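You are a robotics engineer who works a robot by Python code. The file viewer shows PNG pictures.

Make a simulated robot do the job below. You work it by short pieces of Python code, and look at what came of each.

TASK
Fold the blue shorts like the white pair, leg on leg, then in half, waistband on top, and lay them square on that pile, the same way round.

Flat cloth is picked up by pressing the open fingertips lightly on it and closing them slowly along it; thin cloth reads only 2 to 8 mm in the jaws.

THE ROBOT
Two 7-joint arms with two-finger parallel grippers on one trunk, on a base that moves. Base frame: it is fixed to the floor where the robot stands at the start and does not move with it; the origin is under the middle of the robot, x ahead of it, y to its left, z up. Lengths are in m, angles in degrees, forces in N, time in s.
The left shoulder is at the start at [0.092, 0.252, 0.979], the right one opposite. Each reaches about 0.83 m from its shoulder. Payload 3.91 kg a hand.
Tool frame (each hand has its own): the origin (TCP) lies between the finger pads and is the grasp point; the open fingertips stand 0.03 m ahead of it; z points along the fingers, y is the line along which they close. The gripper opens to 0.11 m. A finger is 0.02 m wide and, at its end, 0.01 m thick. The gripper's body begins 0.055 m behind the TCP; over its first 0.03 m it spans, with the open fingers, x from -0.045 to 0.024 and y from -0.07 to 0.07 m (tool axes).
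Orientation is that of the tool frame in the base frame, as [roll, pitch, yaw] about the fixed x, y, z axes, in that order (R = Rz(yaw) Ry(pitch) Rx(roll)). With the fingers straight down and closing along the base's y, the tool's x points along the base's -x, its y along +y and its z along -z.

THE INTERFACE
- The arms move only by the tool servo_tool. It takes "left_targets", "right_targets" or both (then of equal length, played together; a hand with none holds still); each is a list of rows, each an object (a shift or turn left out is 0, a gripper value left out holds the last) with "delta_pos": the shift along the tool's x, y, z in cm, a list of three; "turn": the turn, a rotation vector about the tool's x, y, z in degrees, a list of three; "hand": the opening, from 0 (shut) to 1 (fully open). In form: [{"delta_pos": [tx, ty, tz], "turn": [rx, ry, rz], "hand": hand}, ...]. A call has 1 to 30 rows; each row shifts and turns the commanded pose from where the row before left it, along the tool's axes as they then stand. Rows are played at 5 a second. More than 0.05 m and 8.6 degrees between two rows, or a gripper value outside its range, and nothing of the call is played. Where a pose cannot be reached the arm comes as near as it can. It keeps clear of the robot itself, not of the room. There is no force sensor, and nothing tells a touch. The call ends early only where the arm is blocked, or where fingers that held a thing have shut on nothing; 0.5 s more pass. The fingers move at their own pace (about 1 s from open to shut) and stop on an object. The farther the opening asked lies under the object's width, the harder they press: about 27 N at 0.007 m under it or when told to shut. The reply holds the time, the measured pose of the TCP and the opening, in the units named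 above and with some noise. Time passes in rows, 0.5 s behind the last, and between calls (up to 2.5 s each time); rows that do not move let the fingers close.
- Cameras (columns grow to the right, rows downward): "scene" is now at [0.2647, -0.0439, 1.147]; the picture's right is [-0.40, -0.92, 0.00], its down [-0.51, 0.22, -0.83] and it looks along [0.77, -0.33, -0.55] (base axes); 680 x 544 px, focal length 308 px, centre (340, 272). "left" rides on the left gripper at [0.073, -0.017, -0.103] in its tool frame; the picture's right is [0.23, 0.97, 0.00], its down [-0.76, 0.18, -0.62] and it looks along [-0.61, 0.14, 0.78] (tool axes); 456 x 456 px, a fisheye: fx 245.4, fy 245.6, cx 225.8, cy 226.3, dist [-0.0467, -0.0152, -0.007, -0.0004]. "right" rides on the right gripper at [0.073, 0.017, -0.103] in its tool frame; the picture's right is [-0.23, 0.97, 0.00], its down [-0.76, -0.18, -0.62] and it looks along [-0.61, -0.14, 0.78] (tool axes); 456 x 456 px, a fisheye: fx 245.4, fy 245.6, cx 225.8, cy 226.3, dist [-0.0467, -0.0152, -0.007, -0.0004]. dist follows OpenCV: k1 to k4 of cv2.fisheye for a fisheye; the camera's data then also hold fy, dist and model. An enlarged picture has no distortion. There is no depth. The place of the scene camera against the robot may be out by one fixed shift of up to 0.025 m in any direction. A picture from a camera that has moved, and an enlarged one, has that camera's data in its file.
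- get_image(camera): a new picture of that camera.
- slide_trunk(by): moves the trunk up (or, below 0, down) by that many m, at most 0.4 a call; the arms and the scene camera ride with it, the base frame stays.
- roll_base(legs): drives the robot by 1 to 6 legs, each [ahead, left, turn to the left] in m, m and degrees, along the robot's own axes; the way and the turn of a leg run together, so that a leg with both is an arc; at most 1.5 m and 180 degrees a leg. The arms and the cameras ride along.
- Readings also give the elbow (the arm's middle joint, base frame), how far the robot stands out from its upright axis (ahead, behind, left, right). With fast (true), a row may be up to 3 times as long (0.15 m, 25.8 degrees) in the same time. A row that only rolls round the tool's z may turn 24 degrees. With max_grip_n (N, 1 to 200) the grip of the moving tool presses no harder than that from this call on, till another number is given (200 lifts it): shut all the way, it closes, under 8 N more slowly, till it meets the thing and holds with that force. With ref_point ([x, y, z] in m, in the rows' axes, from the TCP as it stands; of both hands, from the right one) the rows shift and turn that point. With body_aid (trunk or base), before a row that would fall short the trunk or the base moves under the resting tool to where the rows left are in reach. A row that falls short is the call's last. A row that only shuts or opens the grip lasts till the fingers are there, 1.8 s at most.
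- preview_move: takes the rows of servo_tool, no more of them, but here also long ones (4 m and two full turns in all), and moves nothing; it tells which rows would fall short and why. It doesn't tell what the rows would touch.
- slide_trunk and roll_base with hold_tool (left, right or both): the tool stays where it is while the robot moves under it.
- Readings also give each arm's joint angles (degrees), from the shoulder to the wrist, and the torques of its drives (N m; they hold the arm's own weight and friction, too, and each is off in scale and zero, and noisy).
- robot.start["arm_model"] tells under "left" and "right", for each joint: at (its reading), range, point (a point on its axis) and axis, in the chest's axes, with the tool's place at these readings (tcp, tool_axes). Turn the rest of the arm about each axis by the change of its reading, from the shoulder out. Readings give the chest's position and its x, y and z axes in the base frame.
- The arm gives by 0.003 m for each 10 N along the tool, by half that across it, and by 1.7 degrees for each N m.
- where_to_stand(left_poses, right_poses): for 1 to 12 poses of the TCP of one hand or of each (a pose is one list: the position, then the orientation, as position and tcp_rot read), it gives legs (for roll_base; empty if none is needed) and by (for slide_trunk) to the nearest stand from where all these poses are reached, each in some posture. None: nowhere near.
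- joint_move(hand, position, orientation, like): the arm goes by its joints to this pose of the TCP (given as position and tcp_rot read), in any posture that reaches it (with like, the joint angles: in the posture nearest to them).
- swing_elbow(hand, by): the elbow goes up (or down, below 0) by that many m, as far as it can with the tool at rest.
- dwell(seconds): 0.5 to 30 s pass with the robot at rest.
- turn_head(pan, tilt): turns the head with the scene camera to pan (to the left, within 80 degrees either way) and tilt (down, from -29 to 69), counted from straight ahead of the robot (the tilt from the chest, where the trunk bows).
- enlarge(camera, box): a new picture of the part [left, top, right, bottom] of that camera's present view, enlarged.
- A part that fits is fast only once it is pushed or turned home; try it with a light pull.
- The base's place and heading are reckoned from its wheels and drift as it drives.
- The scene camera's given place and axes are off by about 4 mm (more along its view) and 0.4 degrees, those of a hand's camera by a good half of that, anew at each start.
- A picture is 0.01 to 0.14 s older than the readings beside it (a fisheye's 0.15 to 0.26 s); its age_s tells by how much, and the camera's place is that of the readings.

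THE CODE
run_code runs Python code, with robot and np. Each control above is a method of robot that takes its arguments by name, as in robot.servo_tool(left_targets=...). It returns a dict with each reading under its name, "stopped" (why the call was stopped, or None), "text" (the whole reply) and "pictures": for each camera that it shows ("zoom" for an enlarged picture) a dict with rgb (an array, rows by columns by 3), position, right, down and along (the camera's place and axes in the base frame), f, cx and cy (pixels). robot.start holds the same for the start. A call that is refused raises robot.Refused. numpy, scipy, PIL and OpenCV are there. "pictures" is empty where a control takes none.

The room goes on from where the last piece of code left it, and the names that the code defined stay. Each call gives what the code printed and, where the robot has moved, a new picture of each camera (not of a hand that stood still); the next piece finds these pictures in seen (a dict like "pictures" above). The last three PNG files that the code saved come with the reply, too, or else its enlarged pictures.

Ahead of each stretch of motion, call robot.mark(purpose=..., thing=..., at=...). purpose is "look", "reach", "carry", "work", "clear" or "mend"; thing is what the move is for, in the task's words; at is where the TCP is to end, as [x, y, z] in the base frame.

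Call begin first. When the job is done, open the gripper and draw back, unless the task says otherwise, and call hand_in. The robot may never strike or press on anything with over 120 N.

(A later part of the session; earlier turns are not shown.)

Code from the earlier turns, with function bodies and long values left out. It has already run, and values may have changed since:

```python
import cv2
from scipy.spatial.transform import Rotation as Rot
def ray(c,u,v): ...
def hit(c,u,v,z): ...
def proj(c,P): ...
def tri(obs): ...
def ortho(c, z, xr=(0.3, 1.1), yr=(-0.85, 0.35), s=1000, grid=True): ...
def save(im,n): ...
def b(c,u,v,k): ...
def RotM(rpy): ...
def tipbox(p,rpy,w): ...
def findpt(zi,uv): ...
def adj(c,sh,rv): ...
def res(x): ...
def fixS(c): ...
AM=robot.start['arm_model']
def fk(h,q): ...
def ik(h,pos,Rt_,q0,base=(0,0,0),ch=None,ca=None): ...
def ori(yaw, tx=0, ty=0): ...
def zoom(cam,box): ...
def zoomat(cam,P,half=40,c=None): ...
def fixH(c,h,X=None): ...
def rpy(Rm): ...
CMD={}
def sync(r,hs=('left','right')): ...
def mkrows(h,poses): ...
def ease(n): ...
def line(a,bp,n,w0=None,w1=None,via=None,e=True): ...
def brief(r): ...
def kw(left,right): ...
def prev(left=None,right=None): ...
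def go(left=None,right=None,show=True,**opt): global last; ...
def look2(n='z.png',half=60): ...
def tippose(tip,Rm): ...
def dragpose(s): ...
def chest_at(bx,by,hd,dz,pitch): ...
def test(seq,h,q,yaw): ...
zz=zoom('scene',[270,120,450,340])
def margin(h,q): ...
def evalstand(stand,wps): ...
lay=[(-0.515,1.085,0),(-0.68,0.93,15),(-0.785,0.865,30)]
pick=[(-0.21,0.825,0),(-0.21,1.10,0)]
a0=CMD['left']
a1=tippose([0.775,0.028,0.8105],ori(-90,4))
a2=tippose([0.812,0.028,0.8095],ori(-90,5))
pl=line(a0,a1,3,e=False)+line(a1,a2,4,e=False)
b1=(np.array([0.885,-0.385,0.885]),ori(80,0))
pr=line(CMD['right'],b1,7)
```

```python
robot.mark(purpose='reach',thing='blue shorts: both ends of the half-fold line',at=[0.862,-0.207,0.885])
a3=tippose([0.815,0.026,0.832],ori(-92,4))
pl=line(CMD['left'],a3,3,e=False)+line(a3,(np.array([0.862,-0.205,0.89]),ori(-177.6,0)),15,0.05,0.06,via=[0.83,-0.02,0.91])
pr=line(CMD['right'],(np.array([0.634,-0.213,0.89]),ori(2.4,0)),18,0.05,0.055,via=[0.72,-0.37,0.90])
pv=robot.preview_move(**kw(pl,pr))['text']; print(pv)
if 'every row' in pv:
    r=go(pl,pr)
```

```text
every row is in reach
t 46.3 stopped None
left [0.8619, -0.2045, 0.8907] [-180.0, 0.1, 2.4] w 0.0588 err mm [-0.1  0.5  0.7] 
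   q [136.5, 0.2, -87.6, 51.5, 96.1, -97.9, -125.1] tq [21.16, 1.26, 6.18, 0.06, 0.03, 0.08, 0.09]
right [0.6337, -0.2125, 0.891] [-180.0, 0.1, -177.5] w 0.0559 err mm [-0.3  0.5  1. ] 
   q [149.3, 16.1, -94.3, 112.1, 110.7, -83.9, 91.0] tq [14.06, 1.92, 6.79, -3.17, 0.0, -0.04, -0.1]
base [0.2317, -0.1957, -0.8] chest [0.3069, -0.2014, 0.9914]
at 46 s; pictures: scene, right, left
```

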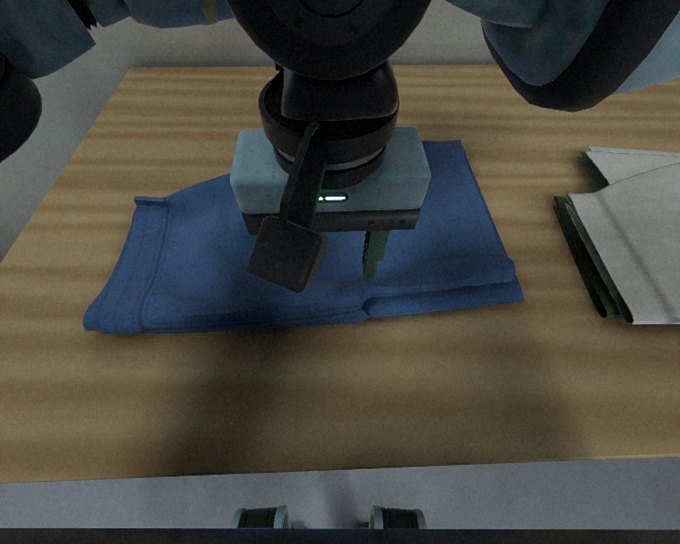

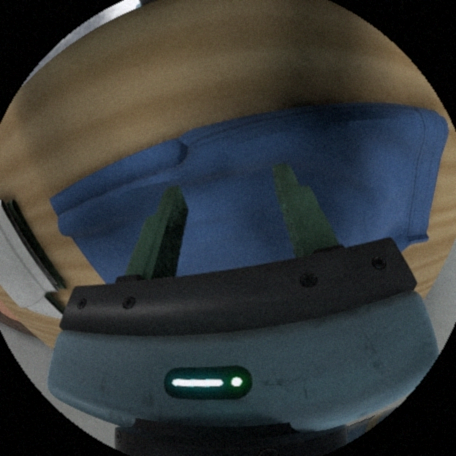

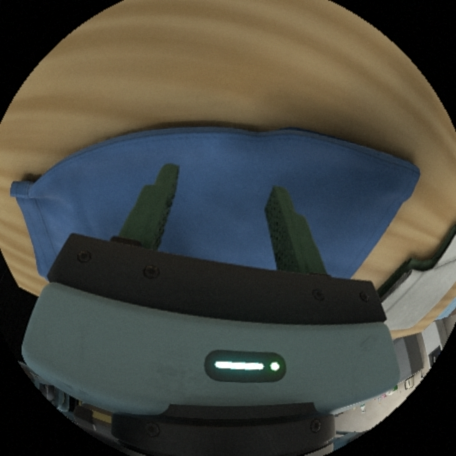

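```python
robot.mark(purpose='reach',thing='blue shorts: both ends of the half-fold line',at=[0.862,-0.205,0.89])
last=robot.slide_trunk(by=0.12,hold_tool='both'); print(last['text']); sync(last)
cl=robot.get_image(camera='left')['pictures']['left']; cr=robot.get_image(camera='right')['pictures']['right']
zl=zoom('left',[140,70,340,270]); zr=zoom('right',[120,70,320,270])
save(np.hstack([cv2.resize(zl['rgb'],None,fx=1.5,fy=1.5),cv2.resize(zr['rgb'],None,fx=1.5,fy=1.5)]),'z.png')
save(np.hstack([ortho(zl,0.80,xr=(0.78,0.95),yr=(-0.33,-0.08),s=2500),ortho(zr,0.80,xr=(0.56,0.73),yr=(-0.33,-0.08),s=2500)]),'ortho.png')
```

```text
time: 48.8
left_position: [0.8624, -0.205, 0.8897]
left_tcp_rot: [-179.9, 0.1, 2.5]
left_gripper_width: 0.0588
left_joint angles: [121.1, -2.1, -94.9, 46.0, 94.0, -87.1, -128.9]
left_joint torques: [22.55, 0.49, 5.38, 0.4, 0.13, -0.11, 0.06]
left_elbow: [0.6371, 0.005, 1.094]
right_position: [0.6341, -0.2125, 0.8901]
right_tcp_rot: [179.9, 0.1, -177.4]
right_gripper_width: 0.0559
right_joint angles: [134.7, 14.0, -106.5, 111.3, 98.6, -73.0, 90.8]
right_joint torques: [15.94, 1.49, 7.28, -1.5, 0.09, -0.09, -0.06]
right_elbow: [0.622, -0.5089, 1.1649]
trunk travel left (down, up): [-0.358, 0.156]
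robot x, y, heading: [0.2317, -0.1957, -0.8]
stands out: [0.73, 0.3, 0.31, 0.37]
chest position: [0.2861, -0.2011, 1.1018]
chest axes: [[0.8629, -0.0095, -0.5053], [0.011, 0.9999, 0.0], [0.5052, -0.0055, 0.863]]
head pan, tilt: [0.1, 58.0]
at 49 s; pictures: scene, z.png, ortho.png
```

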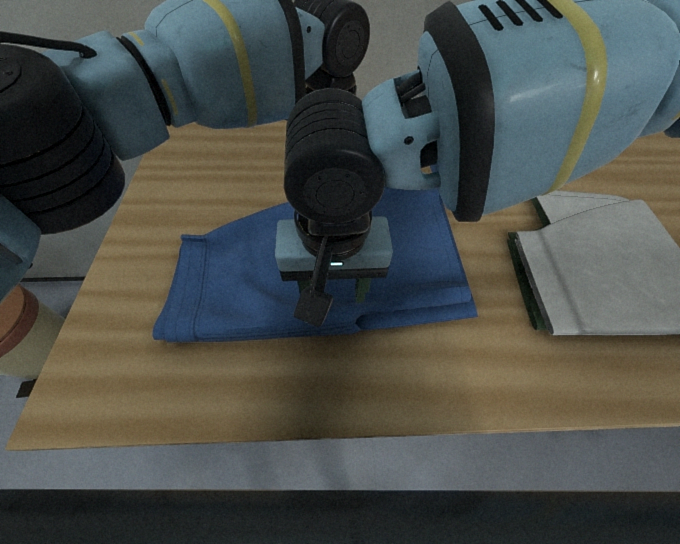

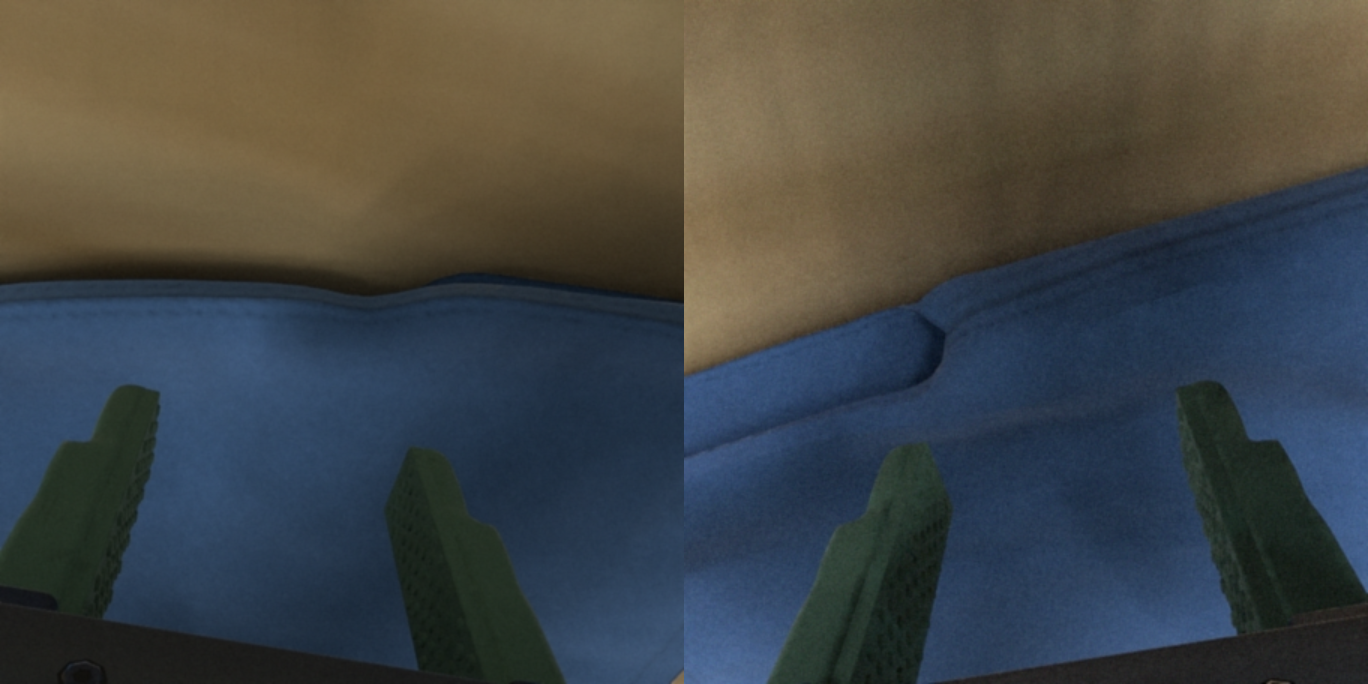

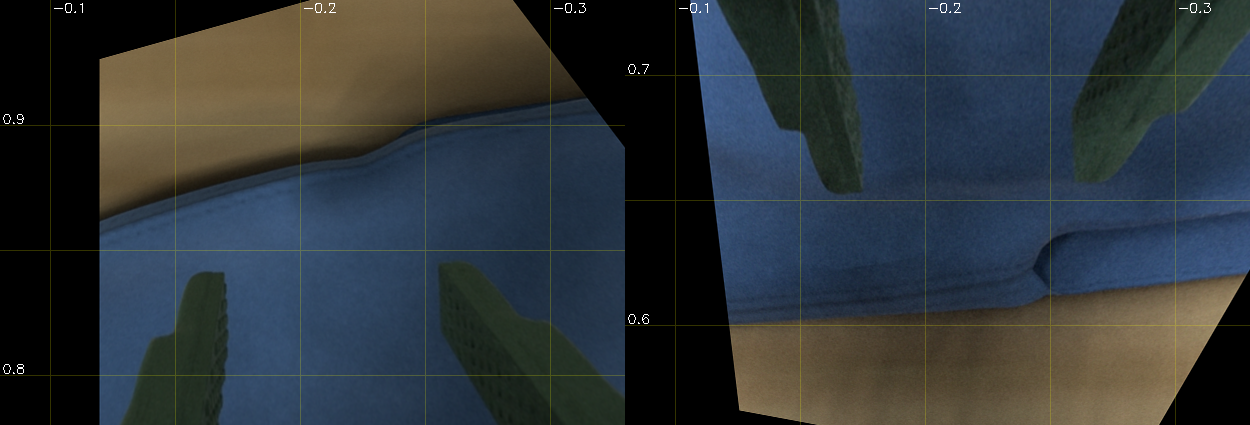

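```python
robot.mark(purpose='reach',thing='blue shorts: both ends of the half-fold line',at=[0.864,-0.206,0.826])
last=robot.roll_base(legs=[[0.025,-0.105,0.0]],hold_tool='both'); sync(last); brief(last)
pl=line(CMD['left'],(np.array([0.864,-0.206,0.838]),ori(-177.6,0)),6,0.06,0.06)
pr=line(CMD['right'],(np.array([0.630,-0.214,0.838]),ori(2.4,0)),6,0.056,0.056)
r=go(pl,pr)
def handviews(zz=0.80,yr=(-0.33,-0.08)):
    zl=zoom('left',[140,70,340,270]); zr=zoom('right',[120,70,320,270])
    save(np.hstack([cv2.resize(zl['rgb'],None,fx=1.5,fy=1.5),cv2.resize(zr['rgb'],None,fx=1.5,fy=1.5)]),'z.png')
    if zz: save(np.hstack([ortho(zl,zz,xr=(0.78,0.95),yr=yr,s=2500),ortho(zr,zz,xr=(0.56,0.73),yr=yr,s=2500)]),'ortho.png')
    return zl,zr
_=handviews()
```

```text
t 51.7 stopped None
left [0.861, -0.2032, 0.8904] [-179.9, 0.0, 2.4] w 0.0588 err mm [0. 0. 0.] 
   q [121.7, 19.1, -95.1, 71.9, 92.8, -86.1, -124.3] tq [21.71, 0.41, 7.72, 0.18, 0.06, -0.04, 0.08]
right [0.6328, -0.2103, 0.8908] [179.9, 0.1, -177.6] w 0.0559 err mm [0. 0. 0.] 
   q [132.5, -3.7, -103.4, 98.3, 100.4, -74.3, 95.9] tq [15.3, 2.19, 7.15, -1.78, 0.01, 0.0, -0.07]
base [0.2534, -0.2988, -0.9] chest [0.3078, -0.3035, 1.1042]
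t 53.4 stopped None
left [0.8639, -0.2059, 0.8376] [-179.9, 0.0, 2.4] w 0.0588 err mm [-0.1  0.1 -0.4] 
   q [116.6, 17.7, -96.1, 69.1, 89.3, -82.1, -125.2] tq [21.35, -0.15, 7.42, 0.82, 0.05, -0.06, 0.07]
right [0.63, -0.2143, 0.838] [179.9, 0.1, -177.5] w 0.0559 err mm [ 0.  -0.3  0. ] 
   q [127.5, -4.4, -107.9, 98.3, 94.7, -70.7, 97.5] tq [15.16, 1.57, 7.02, -1.22, -0.05, 0.05, -0.05]
base [0.2534, -0.2989, -0.9] chest [0.3077, -0.3036, 1.1042]
at 53 s; pictures: scene, right, left, z.png, ortho.png
```

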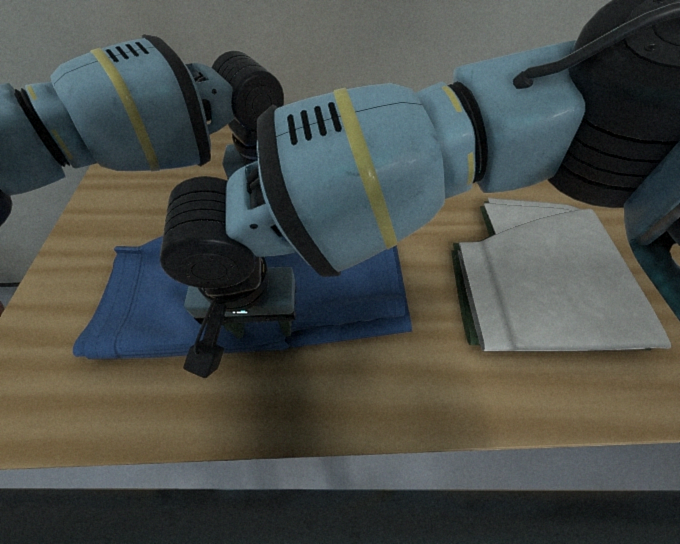

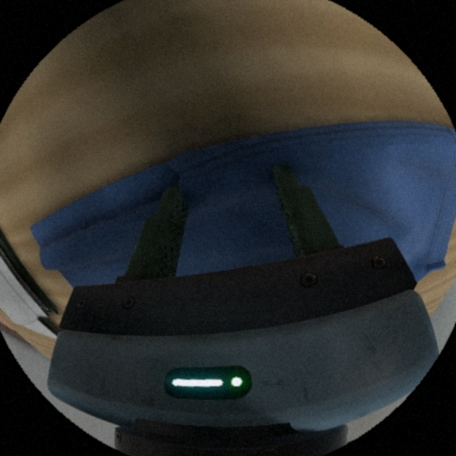

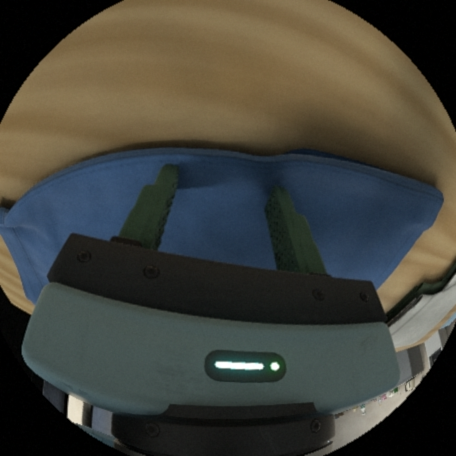

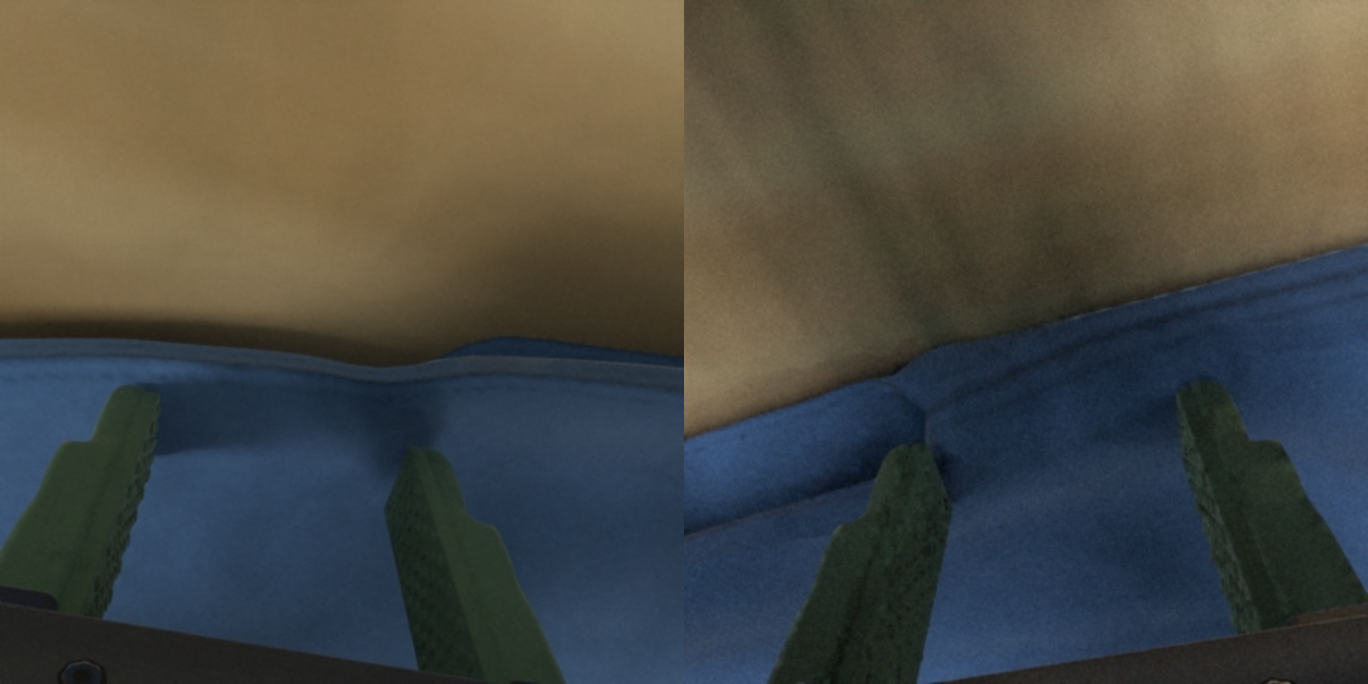

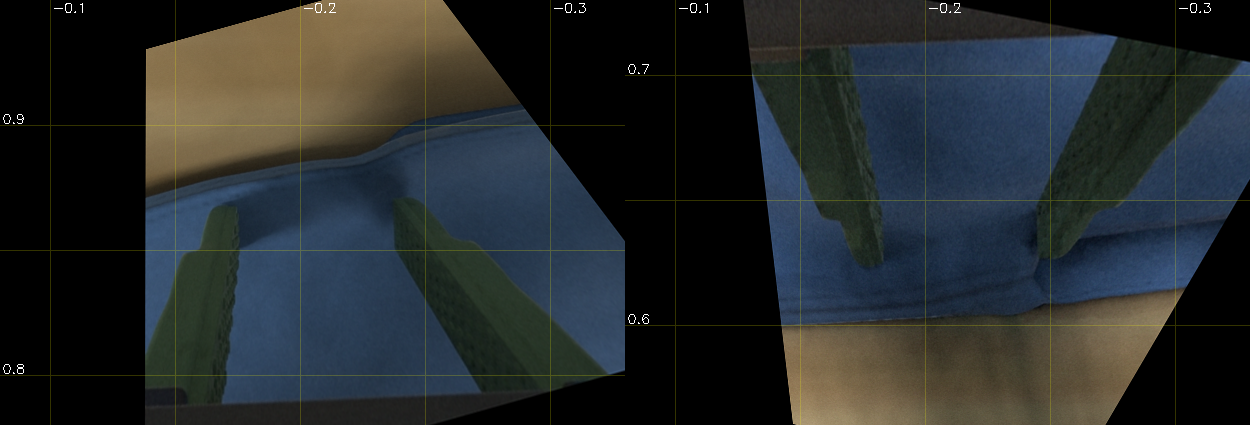

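```python
PL=(np.array([0.864,-0.206,0.8245]),ori(-177.6,0)); PR=(np.array([0.629,-0.214,0.823]),ori(2.4,0))
r=go(line(CMD['left'],PL,4)+[PL],line(CMD['right'],PR,4)+[PR])
_=handviews(None)
```

```text
t 54.7 stopped None
left [0.8641, -0.2063, 0.8271] [180.0, -0.2, 2.3] w 0.0585 err mm [ 0.1 -0.3  2.6] 
   q [115.8, 17.6, -96.3, 69.0, 88.6, -81.3, -125.1] tq [18.52, 0.0, 5.85, 0.88, 0.1, -0.07, 0.09]
right [0.6298, -0.214, 0.8239] [179.9, 0.2, -177.5] w 0.0559 err mm [0.8 0.  0.9] 
   q [127.0, -5.0, -109.6, 97.9, 93.9, -69.1, 97.8] tq [13.74, 0.49, 6.0, -0.22, 0.31, 0.0, 0.0]
base [0.2534, -0.2988, -0.9] chest [0.3079, -0.3033, 1.1025]
at 55 s; pictures: scene, right, left, z.png
```

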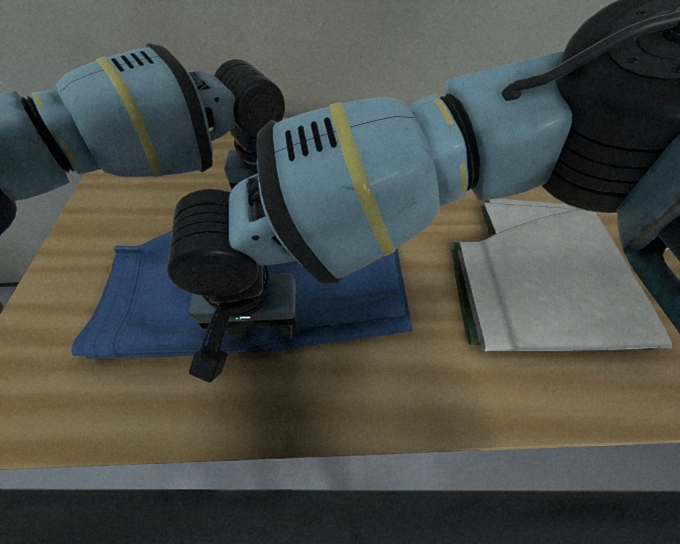

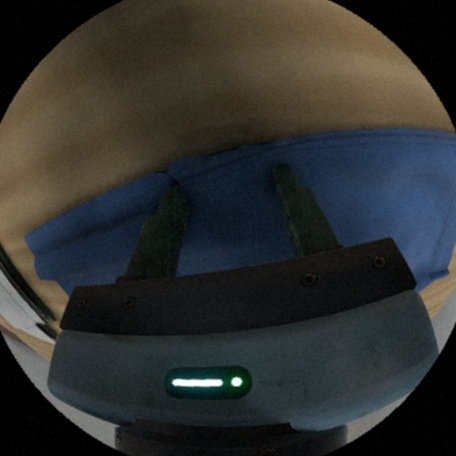

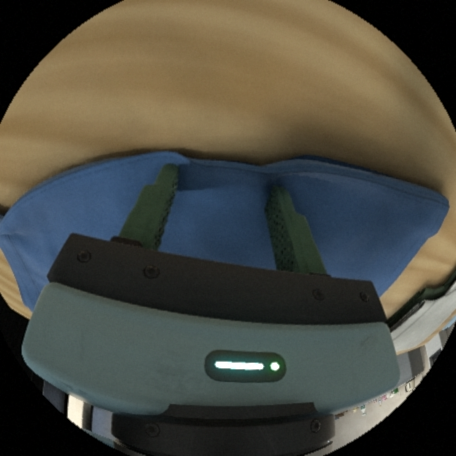

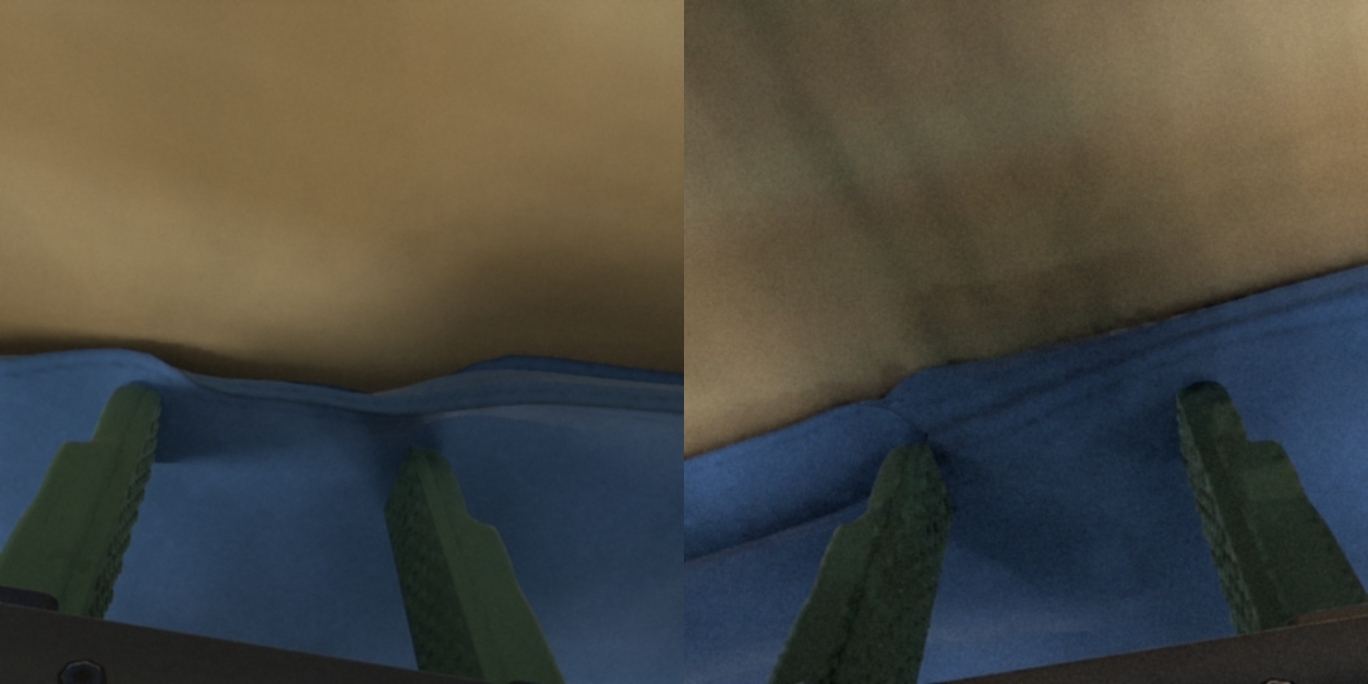

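```python
PR=(np.array([0.629,-0.214,0.8215]),ori(2.4,0))
ws=[0.055,0.050,0.045,0.040,0.035,0.030]
r=go([(PL[0],PL[1],w+0.002) for w in ws],[(PR[0],PR[1],w) for w in ws])
_=handviews(None)
```

```text
t 56.9 stopped None
left [0.8639, -0.2066, 0.827] [179.8, -0.2, 2.4] w 0.0307 err mm [-0.1 -0.6  2.5] 
   q [116.1, 17.5, -97.3, 68.8, 89.4, -80.4, -125.3] tq [18.89, 0.03, 6.13, 0.49, 0.09, 0.08, 0.11]
right [0.6284, -0.2137, 0.8225] [-179.9, 0.0, -177.6] w 0.0296 err mm [-0.6  0.3  1. ] 
   q [126.5, -5.2, -109.8, 97.6, 93.9, -69.2, 97.8] tq [13.29, 0.27, 5.67, -0.96, 0.0, 0.14, -0.07]
base [0.2534, -0.2989, -0.9] chest [0.3074, -0.3035, 1.1045]
at 58 s; pictures: scene, right, left, z.png
```

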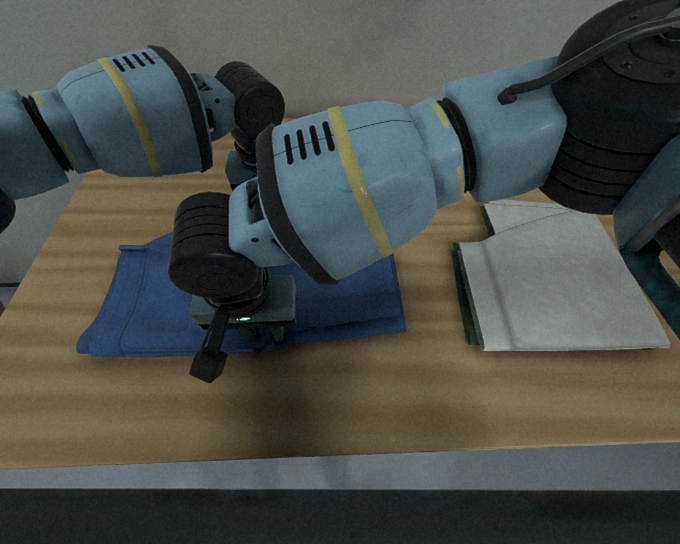

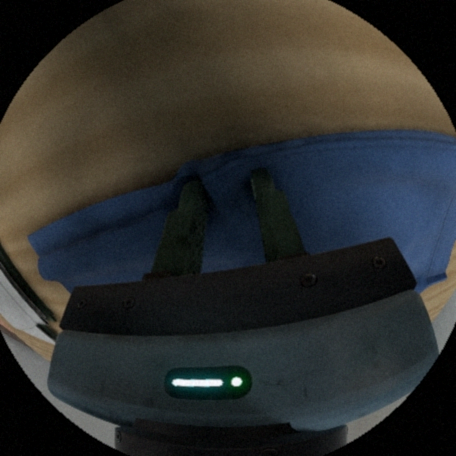

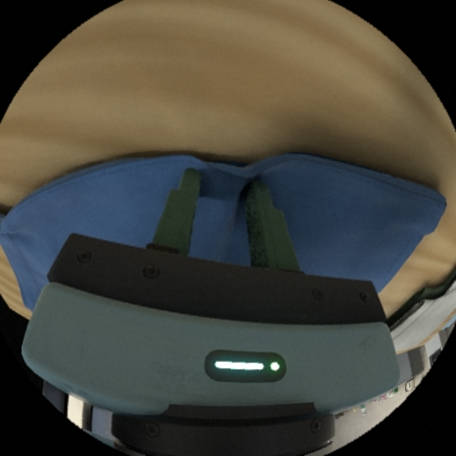

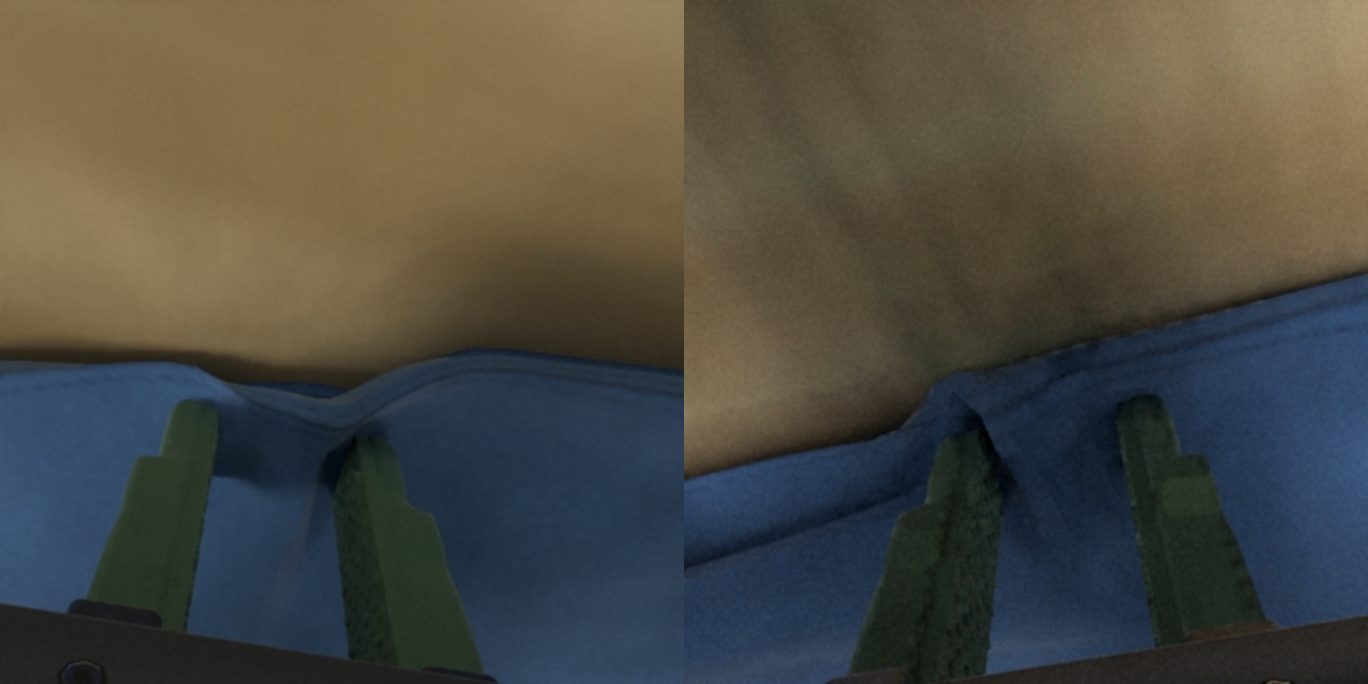

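```python
a=zoom('left',[180,130,290,240]); bb=zoom('right',[165,130,275,240])
def gam(im,g=0.6): return (255*(im/255.)**g).astype(np.uint8)
save(np.hstack([cv2.resize(gam(a['rgb'],0.8),None,fx=1.5,fy=1.5),cv2.resize(gam(bb['rgb']),None,fx=1.5,fy=1.5)]),'z.png')
s=zoom('scene',[200,290,310,378]); save(gam(s['rgb']),'z2.png')
```

```text
at 58 s; pictures: z.png, z2.png
```

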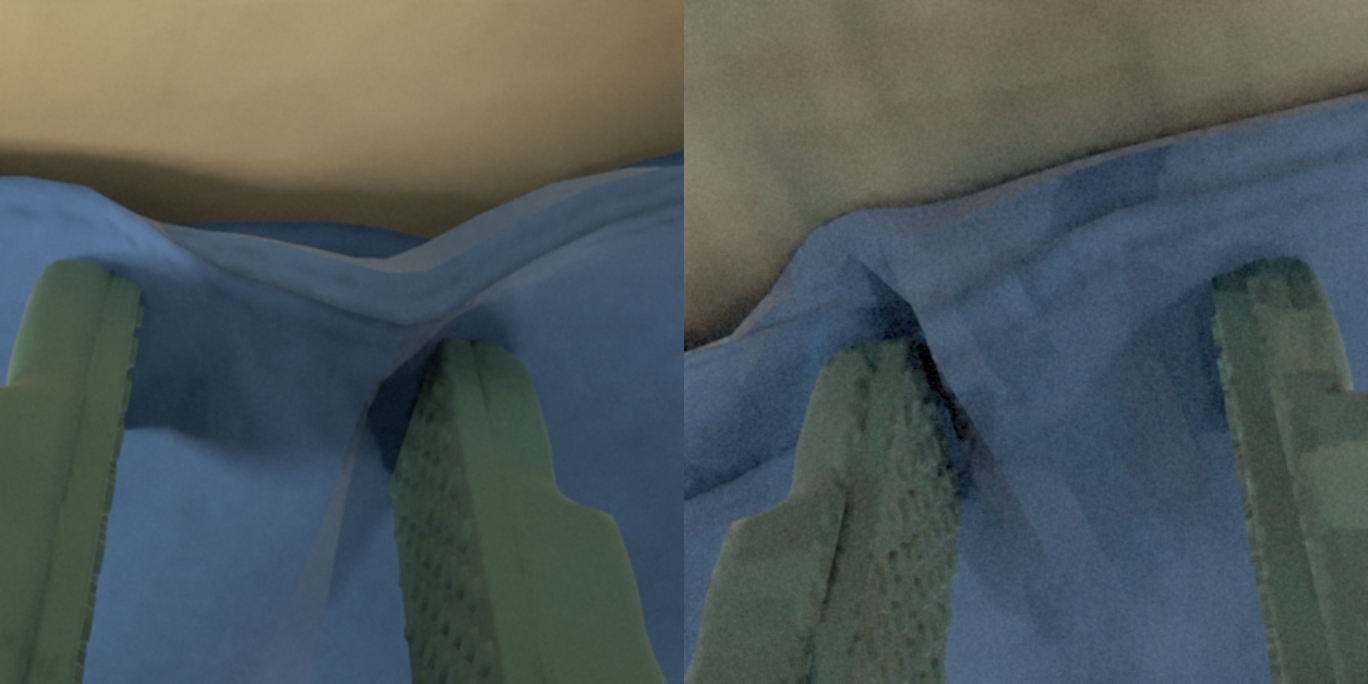

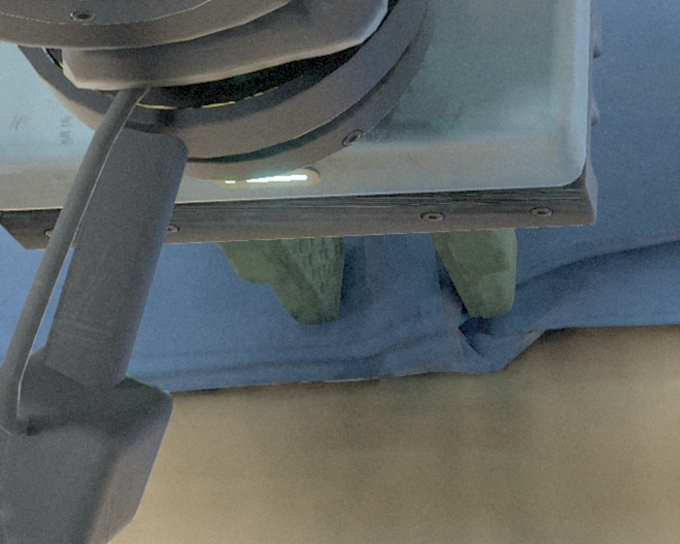

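```python
ws=[0.025,0.020,0.015,0.0,0.0]
r=go([(PL[0],PL[1],w) for w in ws],[(PR[0],PR[1],w) for w in ws])
def pinchviews():
    a=zoom('left',[175,120,285,230]); bb=zoom('right',[170,120,280,230])
    save(np.hstack([cv2.resize(gam(a['rgb'],0.8),None,fx=1.5,fy=1.5),cv2.resize(gam(bb['rgb']),None,fx=1.5,fy=1.5)]),'z.png')
pinchviews()
```

```text
t 60.9 stopped None
left [0.8639, -0.2065, 0.8268] [179.7, 0.0, 2.4] w 0.01 err mm [-0.1 -0.5  2.3] 
   q [116.0, 17.5, -97.1, 68.7, 89.5, -80.5, -125.3] tq [19.37, -0.11, 5.96, 0.75, 0.1, 0.02, 0.08]
right [0.6287, -0.2135, 0.8229] [179.6, 0.1, -177.6] w 0.0037 err mm [-0.3  0.5  1.4] 
   q [126.4, -4.9, -109.7, 97.9, 93.5, -68.8, 98.0] tq [13.44, 1.14, 5.08, -0.68, 0.24, -0.31, -0.04]
base [0.2534, -0.2989, -0.9] chest [0.3075, -0.3034, 1.1045]
at 61 s; pictures: scene, right, left, z.png
```

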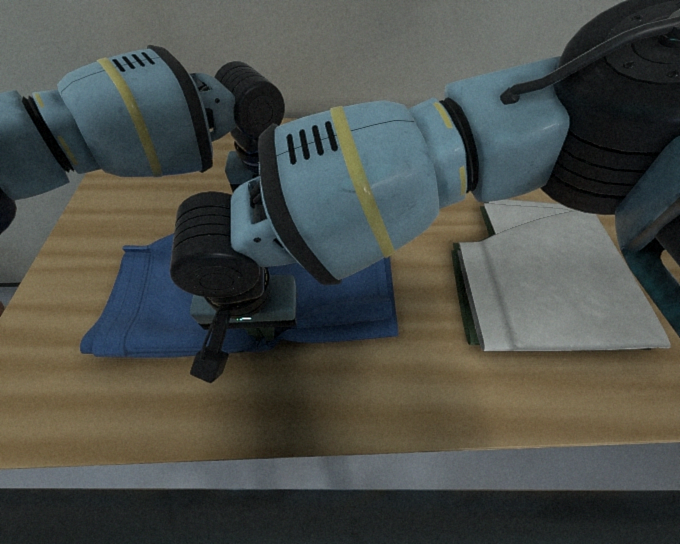

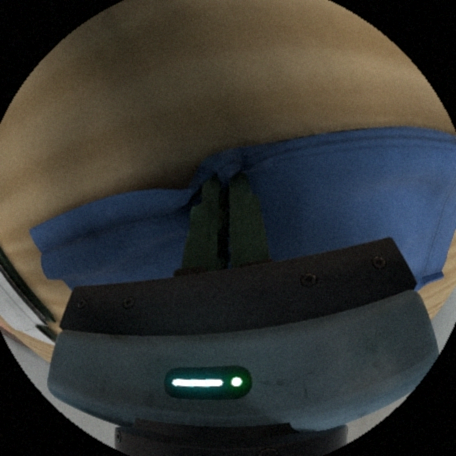

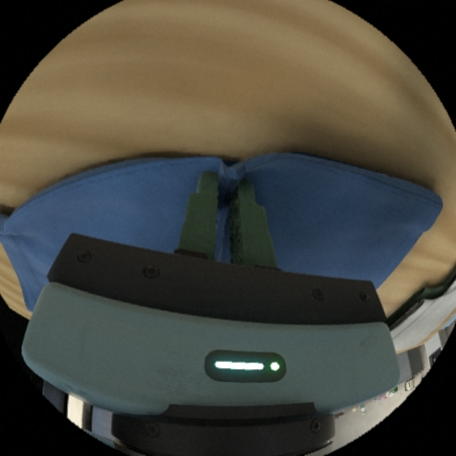

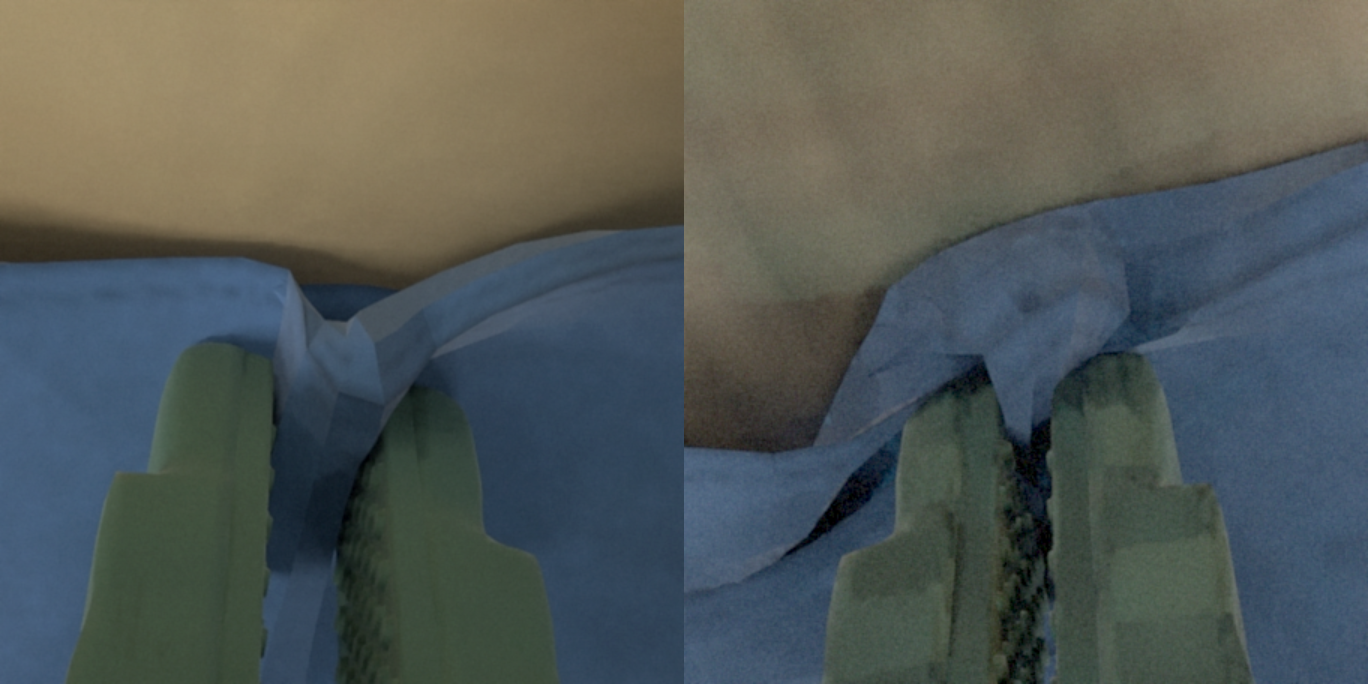

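```python
robot.mark(purpose='work',thing='blue shorts: fold in half',at=[0.863,-0.208,1.10])
r=go(line(CMD['left'],(np.array([0.863,-0.206,0.875]),PL[1]),7),line(CMD['right'],(np.array([0.630,-0.214,0.872]),PR[1]),7))
_=handviews(None)
```

```text
t 62.8 stopped None
left [0.8624, -0.2056, 0.8747] [179.7, 0.1, 2.4] w 0.0096 err mm [-0.6  0.4 -0.3] 
   q [119.6, 18.6, -94.6, 70.9, 91.3, -85.2, -124.6] tq [22.02, -0.4, 7.6, 0.62, 0.0, -0.09, 0.08]
right [0.6295, -0.2138, 0.8713] [179.8, 0.1, -177.7] w 0.0037 err mm [-0.5  0.2 -0.7] 
   q [130.8, -3.6, -105.2, 99.3, 98.2, -72.7, 97.1] tq [15.52, 1.22, 7.58, -1.58, 0.22, -0.04, -0.03]
base [0.2534, -0.2989, -0.9] chest [0.3078, -0.3034, 1.1047]
at 63 s; pictures: scene, right, left, z.png
```

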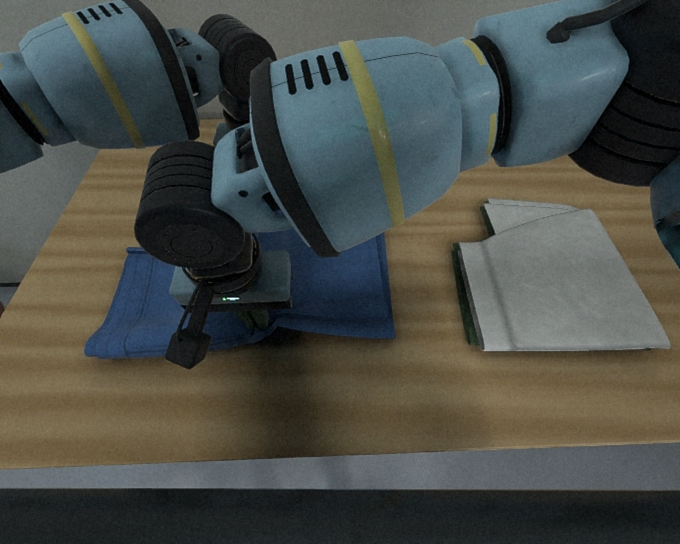

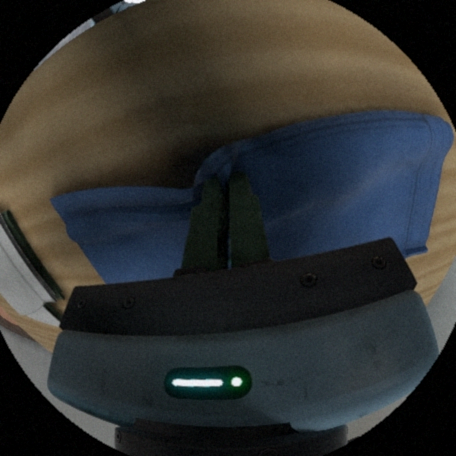

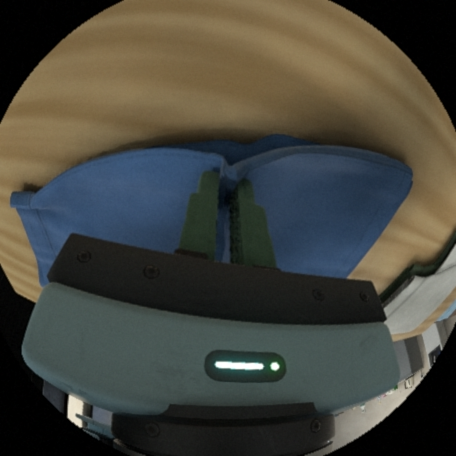

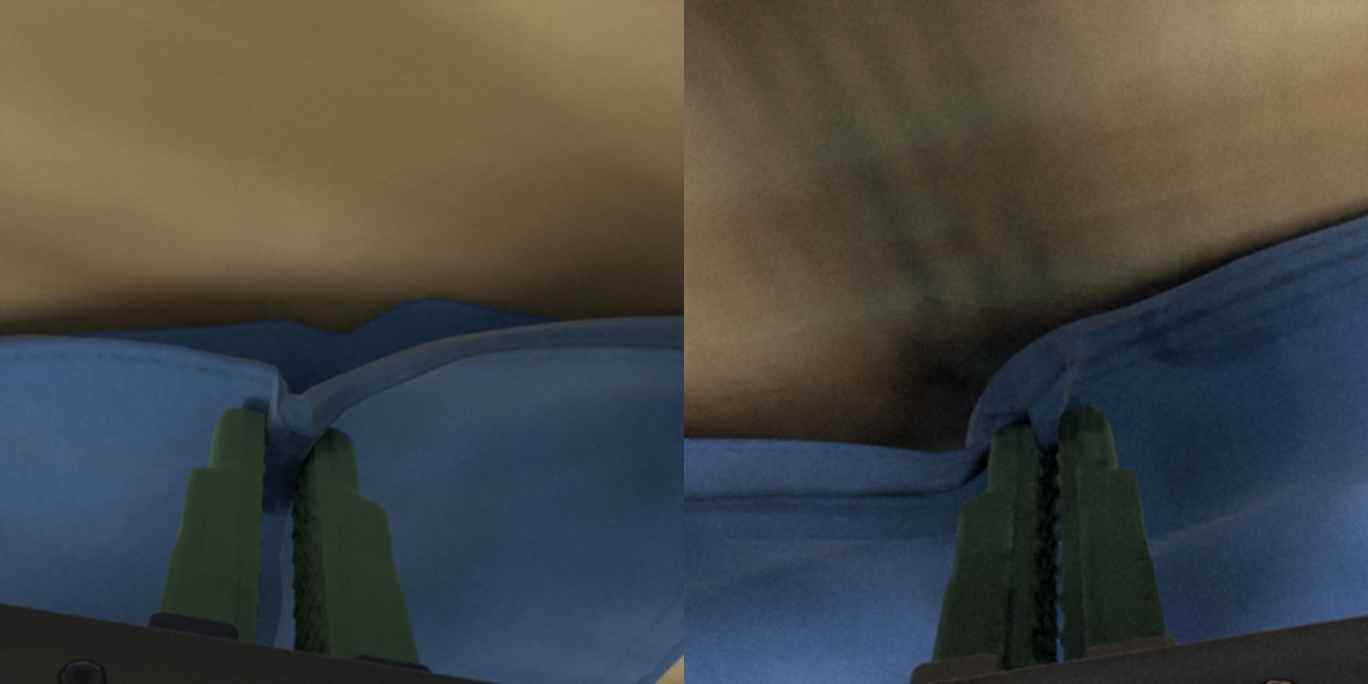

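```python
robot.mark(purpose='mend',thing='blue shorts: bare the lower leg at the fold line',at=[0.836,-0.206,0.836])
A=(np.array([0.835,-0.207,0.835]),PL[1])
pl=line(CMD['left'],A,7,via=[0.838,-0.207,0.868])
pl+=line(A,(np.array([0.835,-0.207,0.836]),PL[1]),3,0.014,0.056,e=False)
pl+=line((np.array([0.835,-0.207,0.836]),PL[1]),(np.array([0.845,-0.207,0.852]),PL[1]),3,via=[0.835,-0.207,0.85])
r=go(pl)
def leftview(zz=0.798):
    zl=zoom('left',[130,60,350,280]); 
    save(np.hstack([cv2.resize(zl['rgb'],(680,680)),ortho(zl,zz,xr=(0.77,0.94),yr=(-0.30,-0.11),s=4000)[:680]]),'z.png'); return zl
_=leftview()
```

```text
t 66.4 stopped None
left [0.8454, -0.2068, 0.8521] [-179.9, 0.1, 2.4] w 0.0555 err mm [0.4 0.2 0.1] 
   q [118.1, 20.1, -95.9, 75.7, 89.7, -83.2, -121.1] tq [20.98, -0.73, 7.73, 0.75, 0.09, -0.07, 0.05]
right [0.6294, -0.2138, 0.8713] [179.8, 0.1, -177.7] w 0.0037 err mm [-0.6  0.2 -0.7] 
   q [130.8, -3.6, -105.2, 99.3, 98.2, -72.7, 97.2] tq [15.13, 1.73, 7.28, -1.65, 0.08, -0.02, -0.05]
base [0.2534, -0.2989, -0.9] chest [0.3078, -0.3034, 1.1043]
at 66 s; pictures: scene, left, z.png
```

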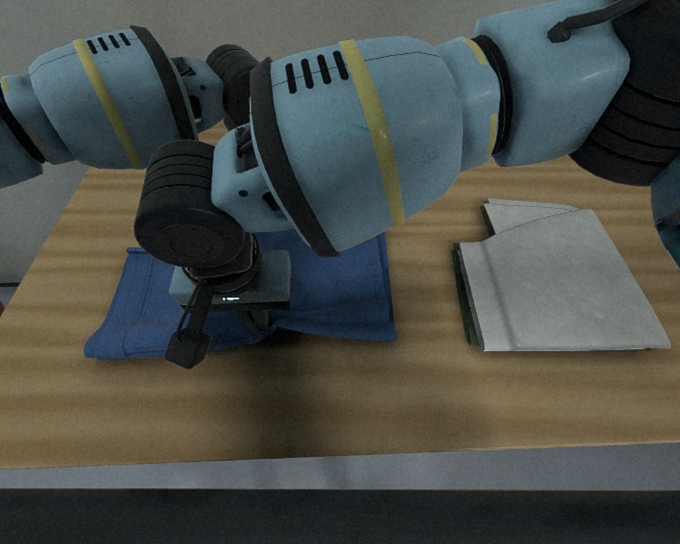

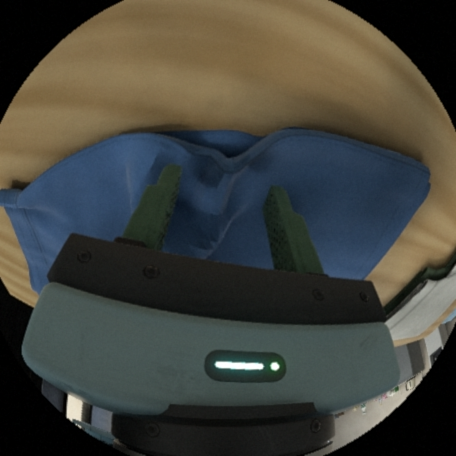

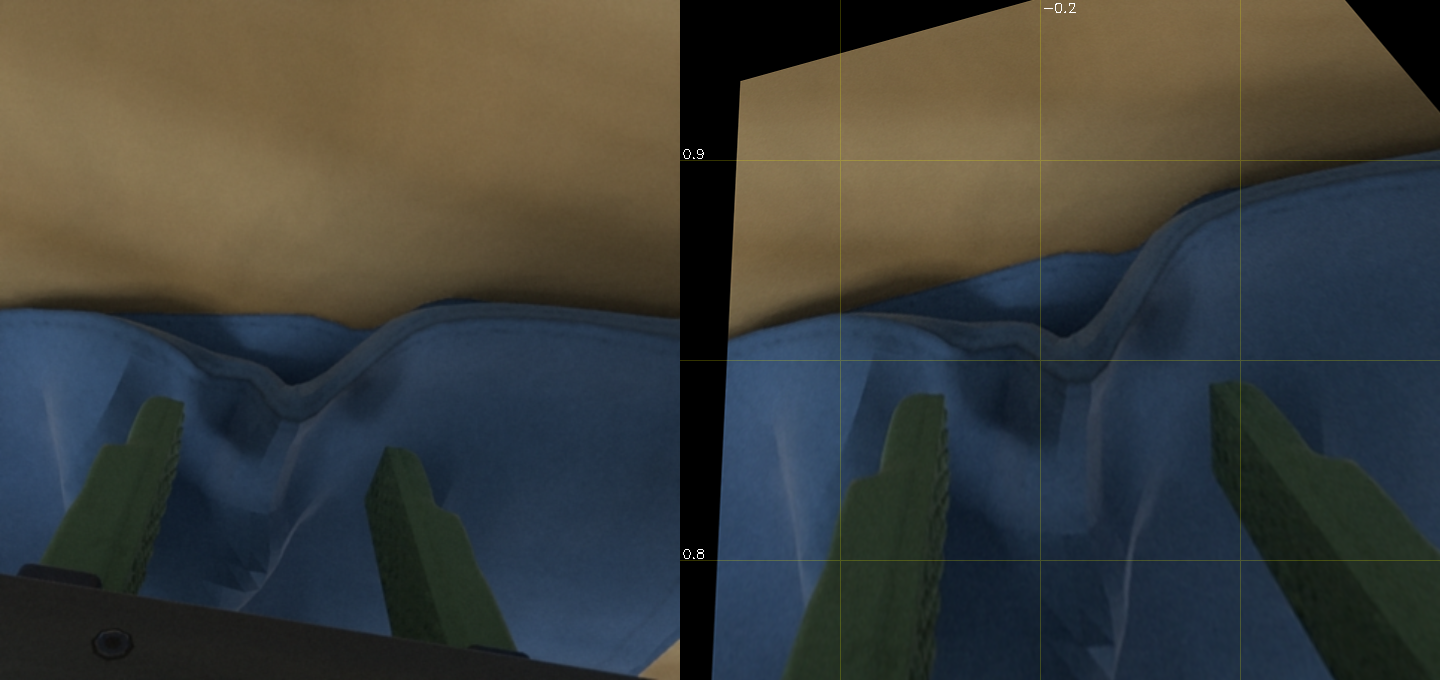

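```python
robot.mark(purpose='mend',thing='blue shorts: grip the lower leg at the fold line',at=[0.866,-0.205,0.825])
Rg=ori(-174,-6)
B1=tippose([0.903,-0.2035,0.8035],Rg); B2=tippose([0.863,-0.2055,0.8025],Rg)
pl=line(CMD['left'],B1,8,0.056,0.047,via=[0.912,-0.204,0.868])+line(B1,B2,6)
r=go(pl)
_=leftview()
```

```text
t 69.8 stopped None
left [0.8658, -0.2053, 0.8321] [-179.7, 5.9, 6.2] w 0.0455 err mm [-0.3  0.2 -0.2] 
   q [115.6, 14.7, -95.4, 61.2, 93.8, -85.8, -126.8] tq [21.07, -0.95, 6.53, 0.35, 0.23, -0.26, 0.01]
right [0.6295, -0.2139, 0.8713] [179.8, 0.1, -177.7] w 0.0037 err mm [-0.5  0.1 -0.7] 
   q [131.0, -3.6, -105.1, 99.4, 98.3, -72.8, 97.2] tq [15.16, 1.19, 7.32, -1.71, 0.1, -0.03, -0.06]
base [0.2534, -0.2989, -0.9] chest [0.308, -0.3035, 1.1034]
at 70 s; pictures: scene, left, z.png
```

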